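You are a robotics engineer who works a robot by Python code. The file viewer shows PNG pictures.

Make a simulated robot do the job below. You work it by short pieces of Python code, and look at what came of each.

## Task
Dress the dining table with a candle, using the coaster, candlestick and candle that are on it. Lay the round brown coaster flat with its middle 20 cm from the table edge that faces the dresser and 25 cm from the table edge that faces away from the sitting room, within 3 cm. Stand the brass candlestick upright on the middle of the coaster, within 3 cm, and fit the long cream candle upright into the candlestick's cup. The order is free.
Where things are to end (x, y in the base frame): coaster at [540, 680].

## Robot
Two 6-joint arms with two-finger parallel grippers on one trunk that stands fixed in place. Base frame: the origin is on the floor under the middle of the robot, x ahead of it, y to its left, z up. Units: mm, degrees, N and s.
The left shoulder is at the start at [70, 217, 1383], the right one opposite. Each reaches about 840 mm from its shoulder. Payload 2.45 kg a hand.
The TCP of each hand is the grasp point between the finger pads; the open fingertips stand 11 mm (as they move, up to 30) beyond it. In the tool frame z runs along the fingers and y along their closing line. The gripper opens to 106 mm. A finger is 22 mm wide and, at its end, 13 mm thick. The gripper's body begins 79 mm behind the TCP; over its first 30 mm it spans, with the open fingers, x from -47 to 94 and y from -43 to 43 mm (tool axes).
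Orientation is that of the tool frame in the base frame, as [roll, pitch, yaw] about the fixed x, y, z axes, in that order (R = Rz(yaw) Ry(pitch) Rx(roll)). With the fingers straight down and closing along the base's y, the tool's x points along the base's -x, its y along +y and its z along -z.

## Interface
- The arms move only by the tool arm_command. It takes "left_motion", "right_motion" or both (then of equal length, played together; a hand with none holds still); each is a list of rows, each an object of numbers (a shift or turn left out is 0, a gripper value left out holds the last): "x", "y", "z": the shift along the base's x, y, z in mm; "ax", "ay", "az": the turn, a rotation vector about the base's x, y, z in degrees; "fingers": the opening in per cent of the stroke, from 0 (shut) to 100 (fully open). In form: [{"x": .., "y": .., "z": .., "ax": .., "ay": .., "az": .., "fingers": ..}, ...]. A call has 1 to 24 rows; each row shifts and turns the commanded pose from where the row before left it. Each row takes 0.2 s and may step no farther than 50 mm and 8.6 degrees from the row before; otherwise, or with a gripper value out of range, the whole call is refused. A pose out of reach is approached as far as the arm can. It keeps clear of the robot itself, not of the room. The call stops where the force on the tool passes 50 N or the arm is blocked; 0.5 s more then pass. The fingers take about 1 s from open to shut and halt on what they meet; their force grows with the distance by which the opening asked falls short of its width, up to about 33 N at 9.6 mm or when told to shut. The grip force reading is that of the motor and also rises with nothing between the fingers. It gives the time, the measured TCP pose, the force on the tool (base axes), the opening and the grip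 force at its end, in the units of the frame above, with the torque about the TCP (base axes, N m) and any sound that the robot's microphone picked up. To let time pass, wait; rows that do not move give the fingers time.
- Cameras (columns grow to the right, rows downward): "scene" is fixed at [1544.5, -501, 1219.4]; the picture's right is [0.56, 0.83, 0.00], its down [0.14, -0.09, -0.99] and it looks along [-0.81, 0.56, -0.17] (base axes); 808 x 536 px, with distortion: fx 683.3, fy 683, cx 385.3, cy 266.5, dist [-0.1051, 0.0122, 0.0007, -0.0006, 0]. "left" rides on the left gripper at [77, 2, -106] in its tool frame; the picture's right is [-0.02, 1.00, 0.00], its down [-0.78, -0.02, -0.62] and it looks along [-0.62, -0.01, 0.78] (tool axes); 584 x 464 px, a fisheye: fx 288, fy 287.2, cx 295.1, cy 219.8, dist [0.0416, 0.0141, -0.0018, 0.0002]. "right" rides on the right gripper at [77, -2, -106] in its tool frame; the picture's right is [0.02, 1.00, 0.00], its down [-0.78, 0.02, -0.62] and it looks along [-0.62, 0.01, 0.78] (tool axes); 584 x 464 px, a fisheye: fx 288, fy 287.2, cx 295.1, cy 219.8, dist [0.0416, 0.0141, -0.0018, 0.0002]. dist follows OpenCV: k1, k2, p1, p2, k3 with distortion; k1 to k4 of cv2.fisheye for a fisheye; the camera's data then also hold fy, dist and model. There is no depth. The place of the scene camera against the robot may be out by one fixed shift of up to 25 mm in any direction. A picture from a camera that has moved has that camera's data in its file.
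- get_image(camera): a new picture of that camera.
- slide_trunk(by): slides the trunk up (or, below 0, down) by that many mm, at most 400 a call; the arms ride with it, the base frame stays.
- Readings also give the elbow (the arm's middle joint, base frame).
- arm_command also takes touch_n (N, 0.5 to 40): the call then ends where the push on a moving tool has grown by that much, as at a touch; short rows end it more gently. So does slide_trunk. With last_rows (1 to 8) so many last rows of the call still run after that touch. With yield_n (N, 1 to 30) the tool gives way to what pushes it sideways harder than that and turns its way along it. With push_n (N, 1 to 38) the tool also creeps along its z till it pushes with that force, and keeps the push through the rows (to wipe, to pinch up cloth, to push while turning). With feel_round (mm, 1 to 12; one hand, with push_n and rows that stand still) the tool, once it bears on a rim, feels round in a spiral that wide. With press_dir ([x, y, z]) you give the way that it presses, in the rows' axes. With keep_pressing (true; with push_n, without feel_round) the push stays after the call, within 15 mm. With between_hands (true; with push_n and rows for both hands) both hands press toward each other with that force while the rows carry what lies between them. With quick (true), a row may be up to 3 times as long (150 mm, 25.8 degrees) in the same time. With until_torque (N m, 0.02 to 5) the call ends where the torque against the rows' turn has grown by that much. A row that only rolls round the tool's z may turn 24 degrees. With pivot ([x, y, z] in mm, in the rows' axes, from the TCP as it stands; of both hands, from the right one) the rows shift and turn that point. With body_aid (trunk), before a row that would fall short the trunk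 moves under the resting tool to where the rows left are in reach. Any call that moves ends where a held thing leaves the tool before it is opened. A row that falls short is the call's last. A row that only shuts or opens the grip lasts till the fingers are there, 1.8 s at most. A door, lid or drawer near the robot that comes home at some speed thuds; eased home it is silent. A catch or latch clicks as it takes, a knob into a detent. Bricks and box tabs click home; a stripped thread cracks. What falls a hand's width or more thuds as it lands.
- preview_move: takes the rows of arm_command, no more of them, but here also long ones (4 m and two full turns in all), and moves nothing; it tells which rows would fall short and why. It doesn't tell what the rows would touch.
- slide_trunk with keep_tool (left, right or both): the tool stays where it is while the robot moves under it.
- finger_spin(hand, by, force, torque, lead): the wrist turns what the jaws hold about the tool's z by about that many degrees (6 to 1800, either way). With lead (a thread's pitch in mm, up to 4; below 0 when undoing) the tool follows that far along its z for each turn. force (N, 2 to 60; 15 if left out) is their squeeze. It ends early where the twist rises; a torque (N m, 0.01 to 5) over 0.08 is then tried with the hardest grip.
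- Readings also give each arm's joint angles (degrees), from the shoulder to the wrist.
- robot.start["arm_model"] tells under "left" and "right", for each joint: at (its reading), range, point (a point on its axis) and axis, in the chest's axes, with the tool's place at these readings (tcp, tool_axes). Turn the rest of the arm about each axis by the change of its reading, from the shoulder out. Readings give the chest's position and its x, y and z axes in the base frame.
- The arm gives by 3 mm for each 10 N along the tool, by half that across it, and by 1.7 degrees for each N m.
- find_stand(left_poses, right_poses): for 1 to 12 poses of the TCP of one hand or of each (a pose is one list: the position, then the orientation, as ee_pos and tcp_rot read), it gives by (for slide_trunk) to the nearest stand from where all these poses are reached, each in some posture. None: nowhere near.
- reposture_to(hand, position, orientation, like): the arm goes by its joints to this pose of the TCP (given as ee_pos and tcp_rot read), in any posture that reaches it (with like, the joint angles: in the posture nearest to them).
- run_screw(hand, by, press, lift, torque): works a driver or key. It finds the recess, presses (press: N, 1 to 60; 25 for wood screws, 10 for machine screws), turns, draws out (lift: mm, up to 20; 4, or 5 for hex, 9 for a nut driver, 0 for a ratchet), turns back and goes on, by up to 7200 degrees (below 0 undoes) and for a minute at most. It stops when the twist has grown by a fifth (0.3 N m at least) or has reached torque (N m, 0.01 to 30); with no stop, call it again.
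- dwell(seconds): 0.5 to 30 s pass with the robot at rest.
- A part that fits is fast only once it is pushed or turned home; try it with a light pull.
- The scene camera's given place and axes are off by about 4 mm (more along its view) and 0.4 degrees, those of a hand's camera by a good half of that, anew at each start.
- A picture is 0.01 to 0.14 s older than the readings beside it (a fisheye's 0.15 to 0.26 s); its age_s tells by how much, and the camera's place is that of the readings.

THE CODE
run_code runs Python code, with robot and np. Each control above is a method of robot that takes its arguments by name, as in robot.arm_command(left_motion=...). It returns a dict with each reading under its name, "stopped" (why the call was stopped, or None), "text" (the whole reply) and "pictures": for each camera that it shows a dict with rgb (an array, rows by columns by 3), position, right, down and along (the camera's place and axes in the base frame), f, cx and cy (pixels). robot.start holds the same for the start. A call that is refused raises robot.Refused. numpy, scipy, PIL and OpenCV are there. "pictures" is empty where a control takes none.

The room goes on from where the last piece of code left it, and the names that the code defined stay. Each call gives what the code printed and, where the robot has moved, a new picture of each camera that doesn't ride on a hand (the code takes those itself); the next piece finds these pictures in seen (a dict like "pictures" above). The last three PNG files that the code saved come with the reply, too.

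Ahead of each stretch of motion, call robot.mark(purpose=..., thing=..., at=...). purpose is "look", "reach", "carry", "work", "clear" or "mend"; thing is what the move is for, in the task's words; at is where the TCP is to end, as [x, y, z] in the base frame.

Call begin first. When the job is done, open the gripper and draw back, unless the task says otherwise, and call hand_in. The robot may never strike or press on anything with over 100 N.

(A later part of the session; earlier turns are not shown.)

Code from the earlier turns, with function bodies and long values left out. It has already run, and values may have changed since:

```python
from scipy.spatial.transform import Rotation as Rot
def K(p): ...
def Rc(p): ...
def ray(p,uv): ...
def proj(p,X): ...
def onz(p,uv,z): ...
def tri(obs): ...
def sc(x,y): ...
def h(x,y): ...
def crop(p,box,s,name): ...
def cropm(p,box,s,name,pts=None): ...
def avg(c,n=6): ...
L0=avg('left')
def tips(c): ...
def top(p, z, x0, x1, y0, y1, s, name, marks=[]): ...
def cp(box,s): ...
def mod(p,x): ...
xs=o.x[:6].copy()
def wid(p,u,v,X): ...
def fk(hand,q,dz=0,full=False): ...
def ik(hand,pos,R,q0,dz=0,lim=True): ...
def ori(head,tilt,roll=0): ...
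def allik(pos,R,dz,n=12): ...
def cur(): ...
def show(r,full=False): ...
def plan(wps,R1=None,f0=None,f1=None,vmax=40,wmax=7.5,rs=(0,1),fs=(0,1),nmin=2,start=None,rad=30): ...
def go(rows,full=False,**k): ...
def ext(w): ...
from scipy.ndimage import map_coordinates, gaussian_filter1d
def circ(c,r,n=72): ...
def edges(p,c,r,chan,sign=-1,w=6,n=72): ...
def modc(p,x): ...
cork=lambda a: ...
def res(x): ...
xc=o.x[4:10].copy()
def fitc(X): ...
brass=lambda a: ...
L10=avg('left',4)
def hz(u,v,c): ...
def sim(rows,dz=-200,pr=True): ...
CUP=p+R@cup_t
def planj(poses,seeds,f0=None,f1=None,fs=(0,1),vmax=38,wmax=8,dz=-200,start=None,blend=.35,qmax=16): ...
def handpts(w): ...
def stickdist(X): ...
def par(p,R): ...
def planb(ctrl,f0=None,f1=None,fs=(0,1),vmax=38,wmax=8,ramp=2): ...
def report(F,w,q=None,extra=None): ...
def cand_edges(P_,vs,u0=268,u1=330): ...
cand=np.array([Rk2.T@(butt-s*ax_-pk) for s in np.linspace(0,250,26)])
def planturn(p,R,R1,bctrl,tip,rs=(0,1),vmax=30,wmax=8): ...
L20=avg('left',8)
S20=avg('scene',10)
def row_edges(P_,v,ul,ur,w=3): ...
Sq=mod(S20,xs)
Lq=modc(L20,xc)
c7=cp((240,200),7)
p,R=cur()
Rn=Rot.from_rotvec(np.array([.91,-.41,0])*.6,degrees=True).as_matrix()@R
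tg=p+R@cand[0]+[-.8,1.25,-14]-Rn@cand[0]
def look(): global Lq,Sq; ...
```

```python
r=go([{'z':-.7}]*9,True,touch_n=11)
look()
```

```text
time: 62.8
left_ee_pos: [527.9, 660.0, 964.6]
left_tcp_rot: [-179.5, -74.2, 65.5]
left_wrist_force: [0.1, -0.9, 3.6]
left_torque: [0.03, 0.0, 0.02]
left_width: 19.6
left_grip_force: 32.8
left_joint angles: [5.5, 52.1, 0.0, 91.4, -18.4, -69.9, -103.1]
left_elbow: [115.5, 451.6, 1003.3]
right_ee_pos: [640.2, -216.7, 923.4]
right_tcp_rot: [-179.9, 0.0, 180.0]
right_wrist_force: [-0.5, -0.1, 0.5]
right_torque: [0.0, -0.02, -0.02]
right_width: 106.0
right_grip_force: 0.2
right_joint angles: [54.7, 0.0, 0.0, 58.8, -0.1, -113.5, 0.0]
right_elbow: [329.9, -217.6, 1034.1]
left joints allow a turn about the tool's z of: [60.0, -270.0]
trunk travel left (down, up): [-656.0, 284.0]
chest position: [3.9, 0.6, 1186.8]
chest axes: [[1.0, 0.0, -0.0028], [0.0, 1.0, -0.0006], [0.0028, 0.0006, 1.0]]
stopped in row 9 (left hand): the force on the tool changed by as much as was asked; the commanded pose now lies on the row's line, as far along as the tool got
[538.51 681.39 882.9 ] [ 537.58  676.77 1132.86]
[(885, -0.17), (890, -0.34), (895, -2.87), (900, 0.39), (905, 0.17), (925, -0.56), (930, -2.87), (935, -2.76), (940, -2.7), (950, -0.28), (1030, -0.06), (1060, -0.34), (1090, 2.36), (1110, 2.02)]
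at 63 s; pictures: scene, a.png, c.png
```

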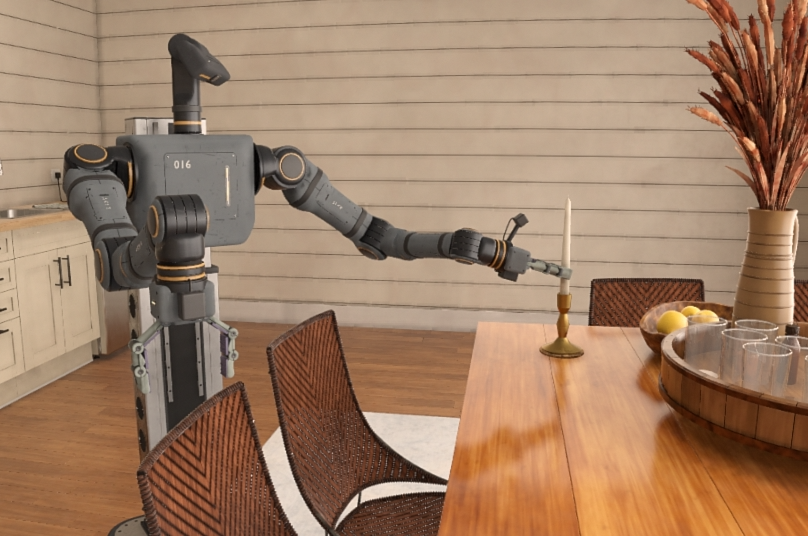

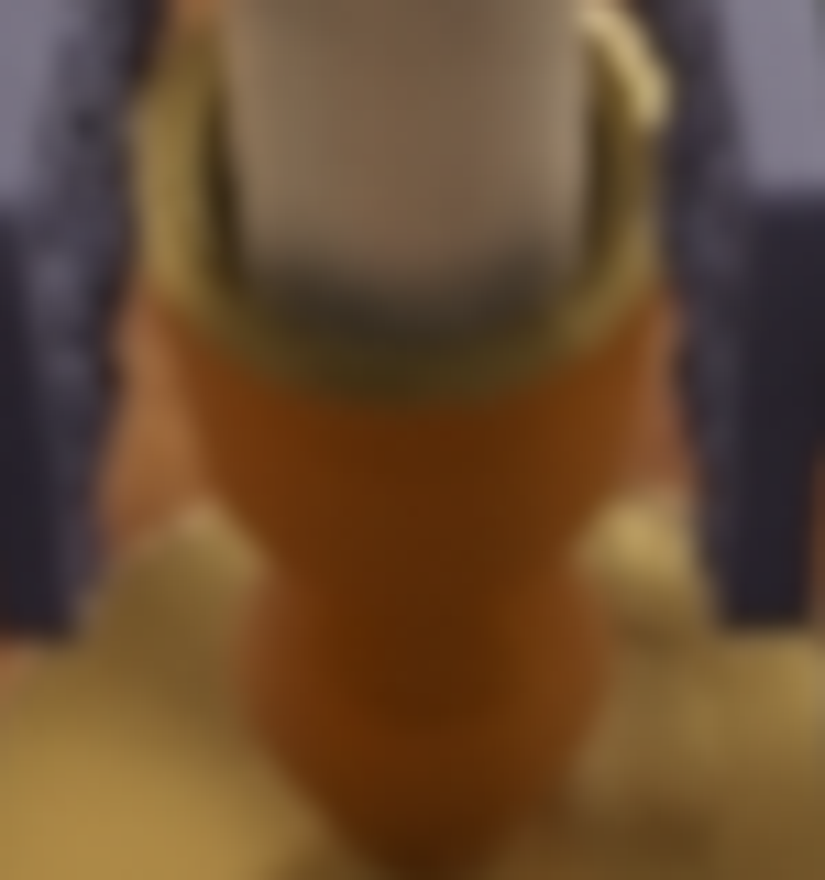

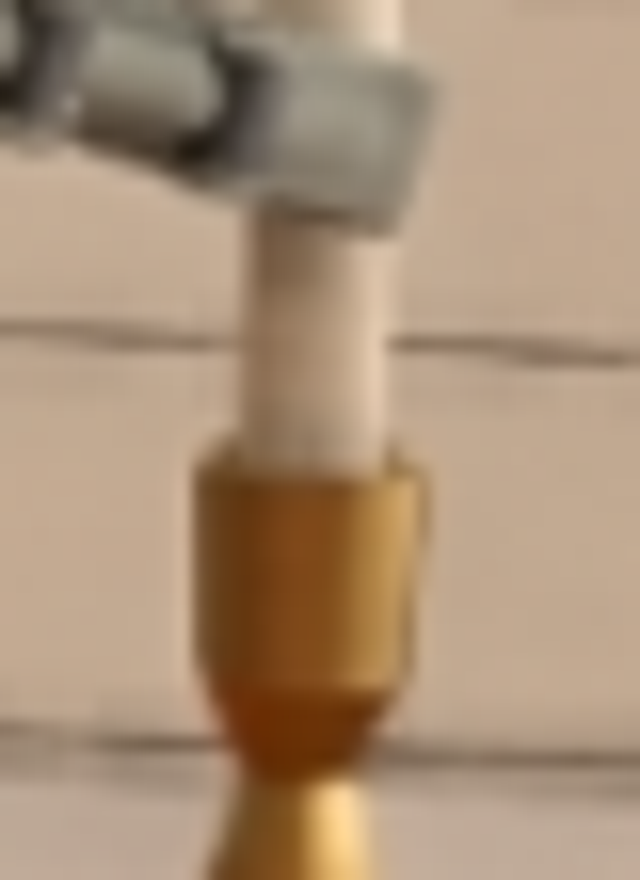

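```python
p,R=cur();pp=par(p,R);print(pp)
hv=np.array([np.cos(np.radians(pp[3])),np.sin(np.radians(pp[3])),0])
end=np.r_[p-130*hv+[10,0,15],pp[3]+6,pp[4],pp[5]]
rows,F=planb([pp,np.r_[p-70*hv+[0,0,5],pp[3:]],end],vmax=30)
pv=robot.preview_move(left_motion=rows)['text'];print(pv);report(F,70)
print([round(np.hypot(*((handpts(70)@R_.T+p_)[:,:2]-CUP[:2]).T).min()-11) for p_,R_ in F])
robot.mark(purpose='clear',thing='candle',at=end[:3].tolist())
r=go([{'fingers':24},{'fingers':68}])
cropm(modc(avg('left'),xc),(130,0,460,370),2,'a.png')
cropm(mod(avg('scene'),xs),(490,170,610,370),5,'c.png',[[*CUP[:2],z] for z in range(790,1200,40)])
```

```text
[ 527.9   660.    964.6    66.02   74.2  -179.86]
every row is in reach
[528. 660. 965.] [   5.   52.    0.   92.  -18.  -70. -103.] 0.0 stick 38 low 941 
[525. 654. 965.] [   4.   52.    0.   93.  -18.  -71. -103.] 0.0 stick 39 low 941 
[518. 637. 967.] [   2.   52.    0.   97.  -19.  -75. -102.] 0.0 stick 45 low 943 
[508. 613. 969.] [   1.   52.    0.  102.  -20.  -79. -102.] 0.0 stick 60 low 945 
[500. 589. 972.] [   0.   49.    0.  106.  -23.  -84. -103.] 0.0 stick 79 low 948 
[492. 565. 976.] [   1.   44.    0.  110.  -27.  -88. -106.] 0.0 stick 101 low 952 
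[487. 547. 979.] [   2.   39.    0.  111.  -32.  -91. -109.] 0.0 stick 118 low 955 
[485. 541. 980.] [   3.   37.    0.  112.  -34.  -92. -110.] 0.0 stick 124 low 956 
[23, 23, 29, 47, 68, 91, 108, 114]
{'stopped': None, 'time': 65.0, 'left_ee_pos': [527.3, 659.2, 965.9], 'left_tcp_rot': [-179.5, -74.2, 65.5], 'left_wrist_force': [0.7, 0.4, -0.2], 'left_mean force': [0.06, -0.2, 0.23], 'left_torque': [0.01, 0.01, 0.02], 'left_width': 71.8, 'left_grip_force': 0.1, 'left_joint angles': [5.3, 52.3, 0.0, 91.6, -18.2, -70.1, -103.0], "left joints allow a turn about the tool's z of": [60.0, -270.0]}
at 65 s; pictures: scene, a.png, c.png
```

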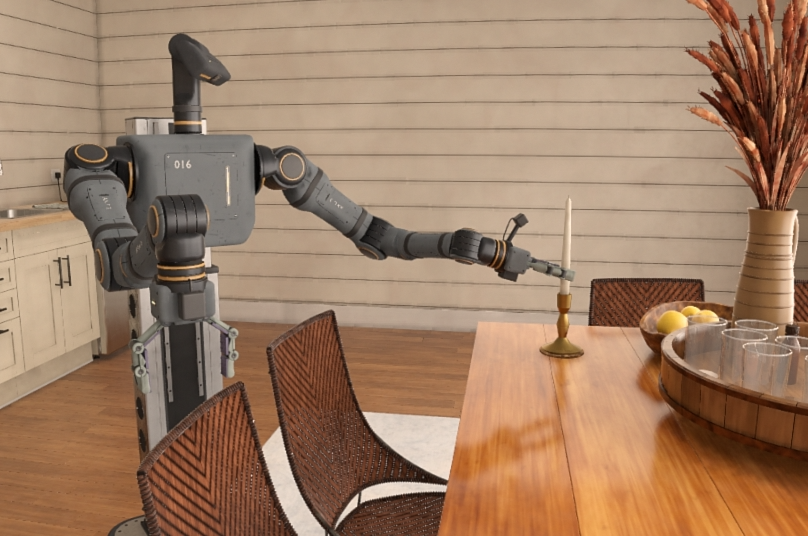

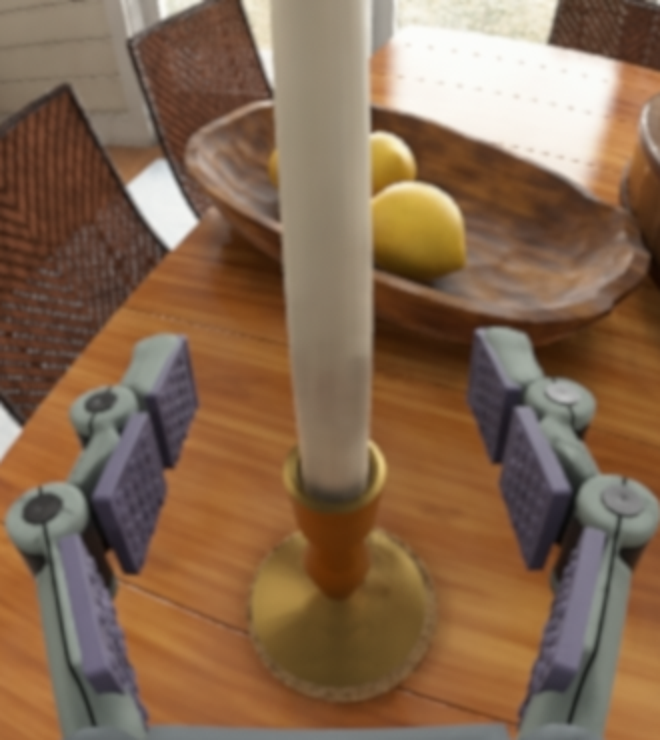

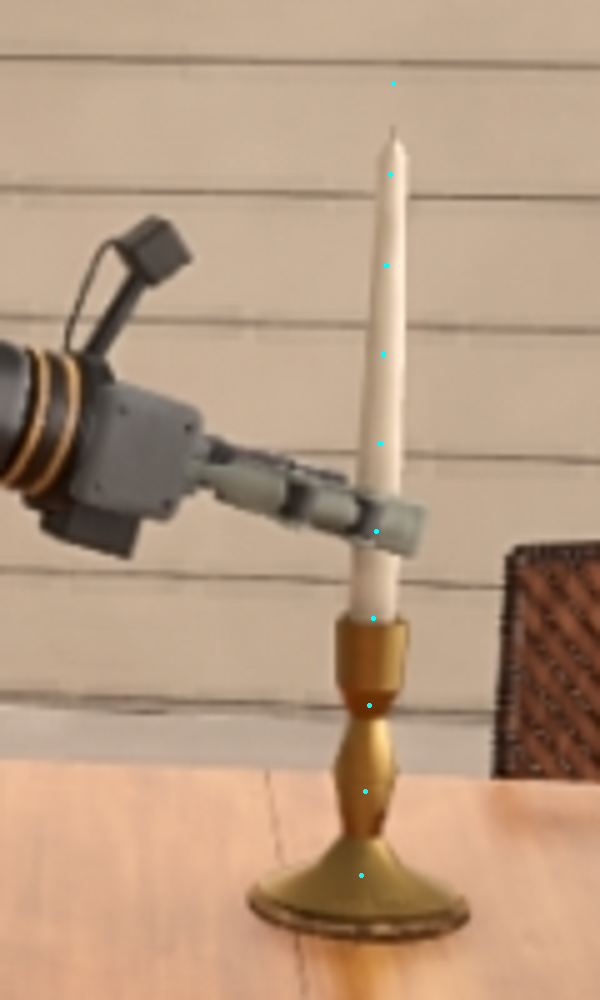

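```python
for i,w in enumerate(rows): w['fingers']=min(100,68+6*(i+1))
r=go(rows)
Lq=modc(avg('left'),xc);Sq=mod(avg('scene'),xs)
ax=[[*CUP[:2],z] for z in range(790,1140,40)]
cropm(Lq,(0,0,584,464),2,'a.png',np.r_[ax,circ([540,680,780],50,24)])
cropm(Sq,(470,170,640,370),5,'c.png',ax)
c=fitc(onz(modc(L10,xc),edges(modc(L10,xc),[539,680,779.6],50,cork),779.6));print(c)
for pts in([h(896,0),h(690,175),h(470,385)],[h(1035,0),h(1092,122),h(1148,305)]):
    X=onz(modc(L0,xc),pts,775.3)[:,:2];d=X[-1]-X[0];d/=np.linalg.norm(d);v=c[0][:2]-X.mean(0);print(abs(v[0]*d[1]-v[1]*d[0]))
```

```text
{'stopped': None, 'time': 66.8, 'left_ee_pos': [486.3, 540.0, 979.5], 'left_tcp_rot': [179.2, -73.6, 72.9], 'left_wrist_force': [0.5, -0.3, 0.4], 'left_torque': [-0.01, -0.01, -0.01], 'left_width': 105.6, 'left_grip_force': 0.1, 'left_joint angles': [3.2, 37.2, 0.0, 111.5, -33.2, -91.5, -110.1], "left joints allow a turn about the tool's z of": [60.0, -280.0]}
(array([538.79, 681.46,  50.17]), np.float64(0.3587735318798882))
205.19313410664597
252.84400810032474
at 67 s; pictures: scene, a.png, c.png
```

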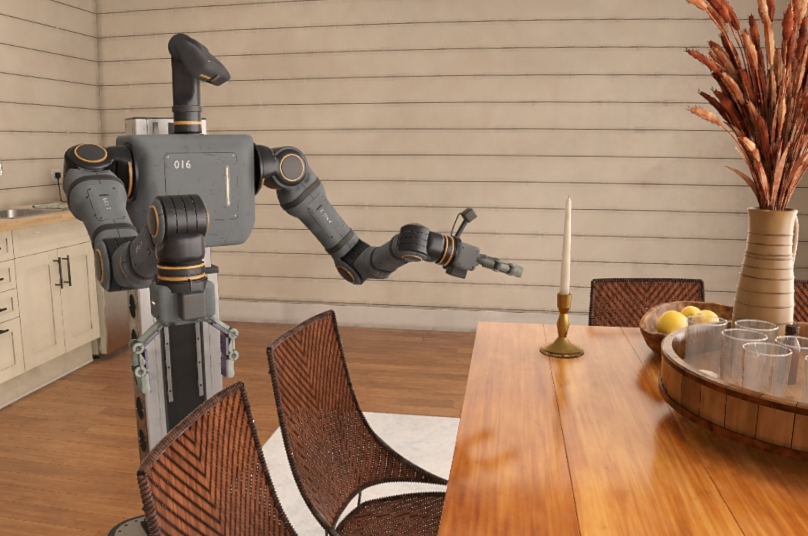

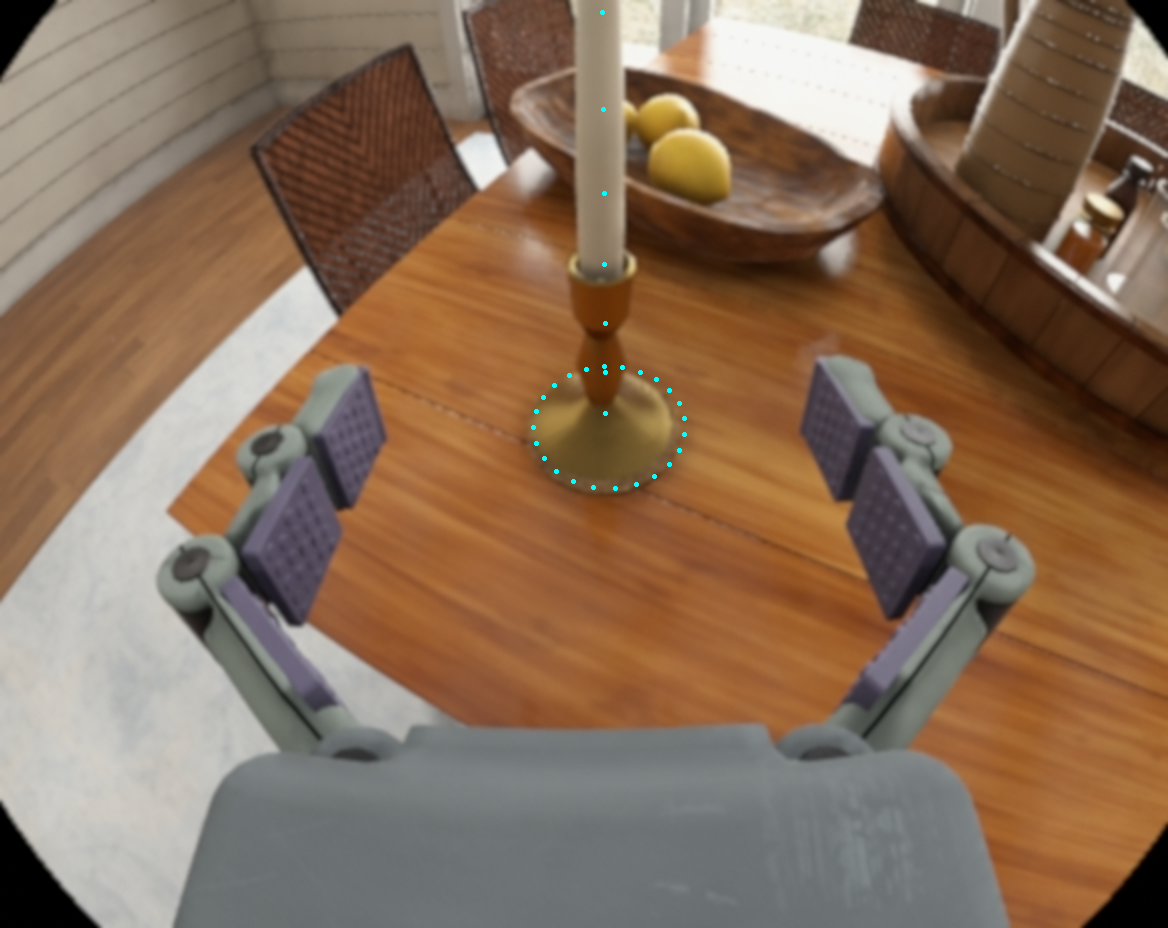

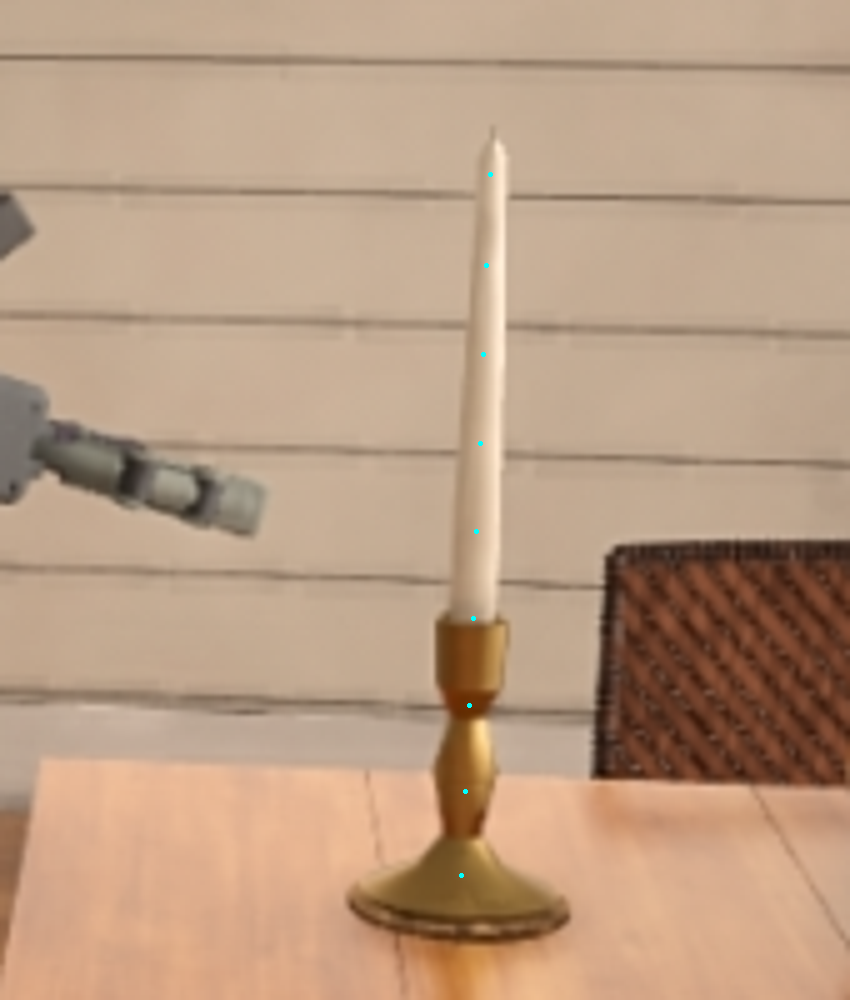

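Request:
hand_in()

```text
Handed in.
```

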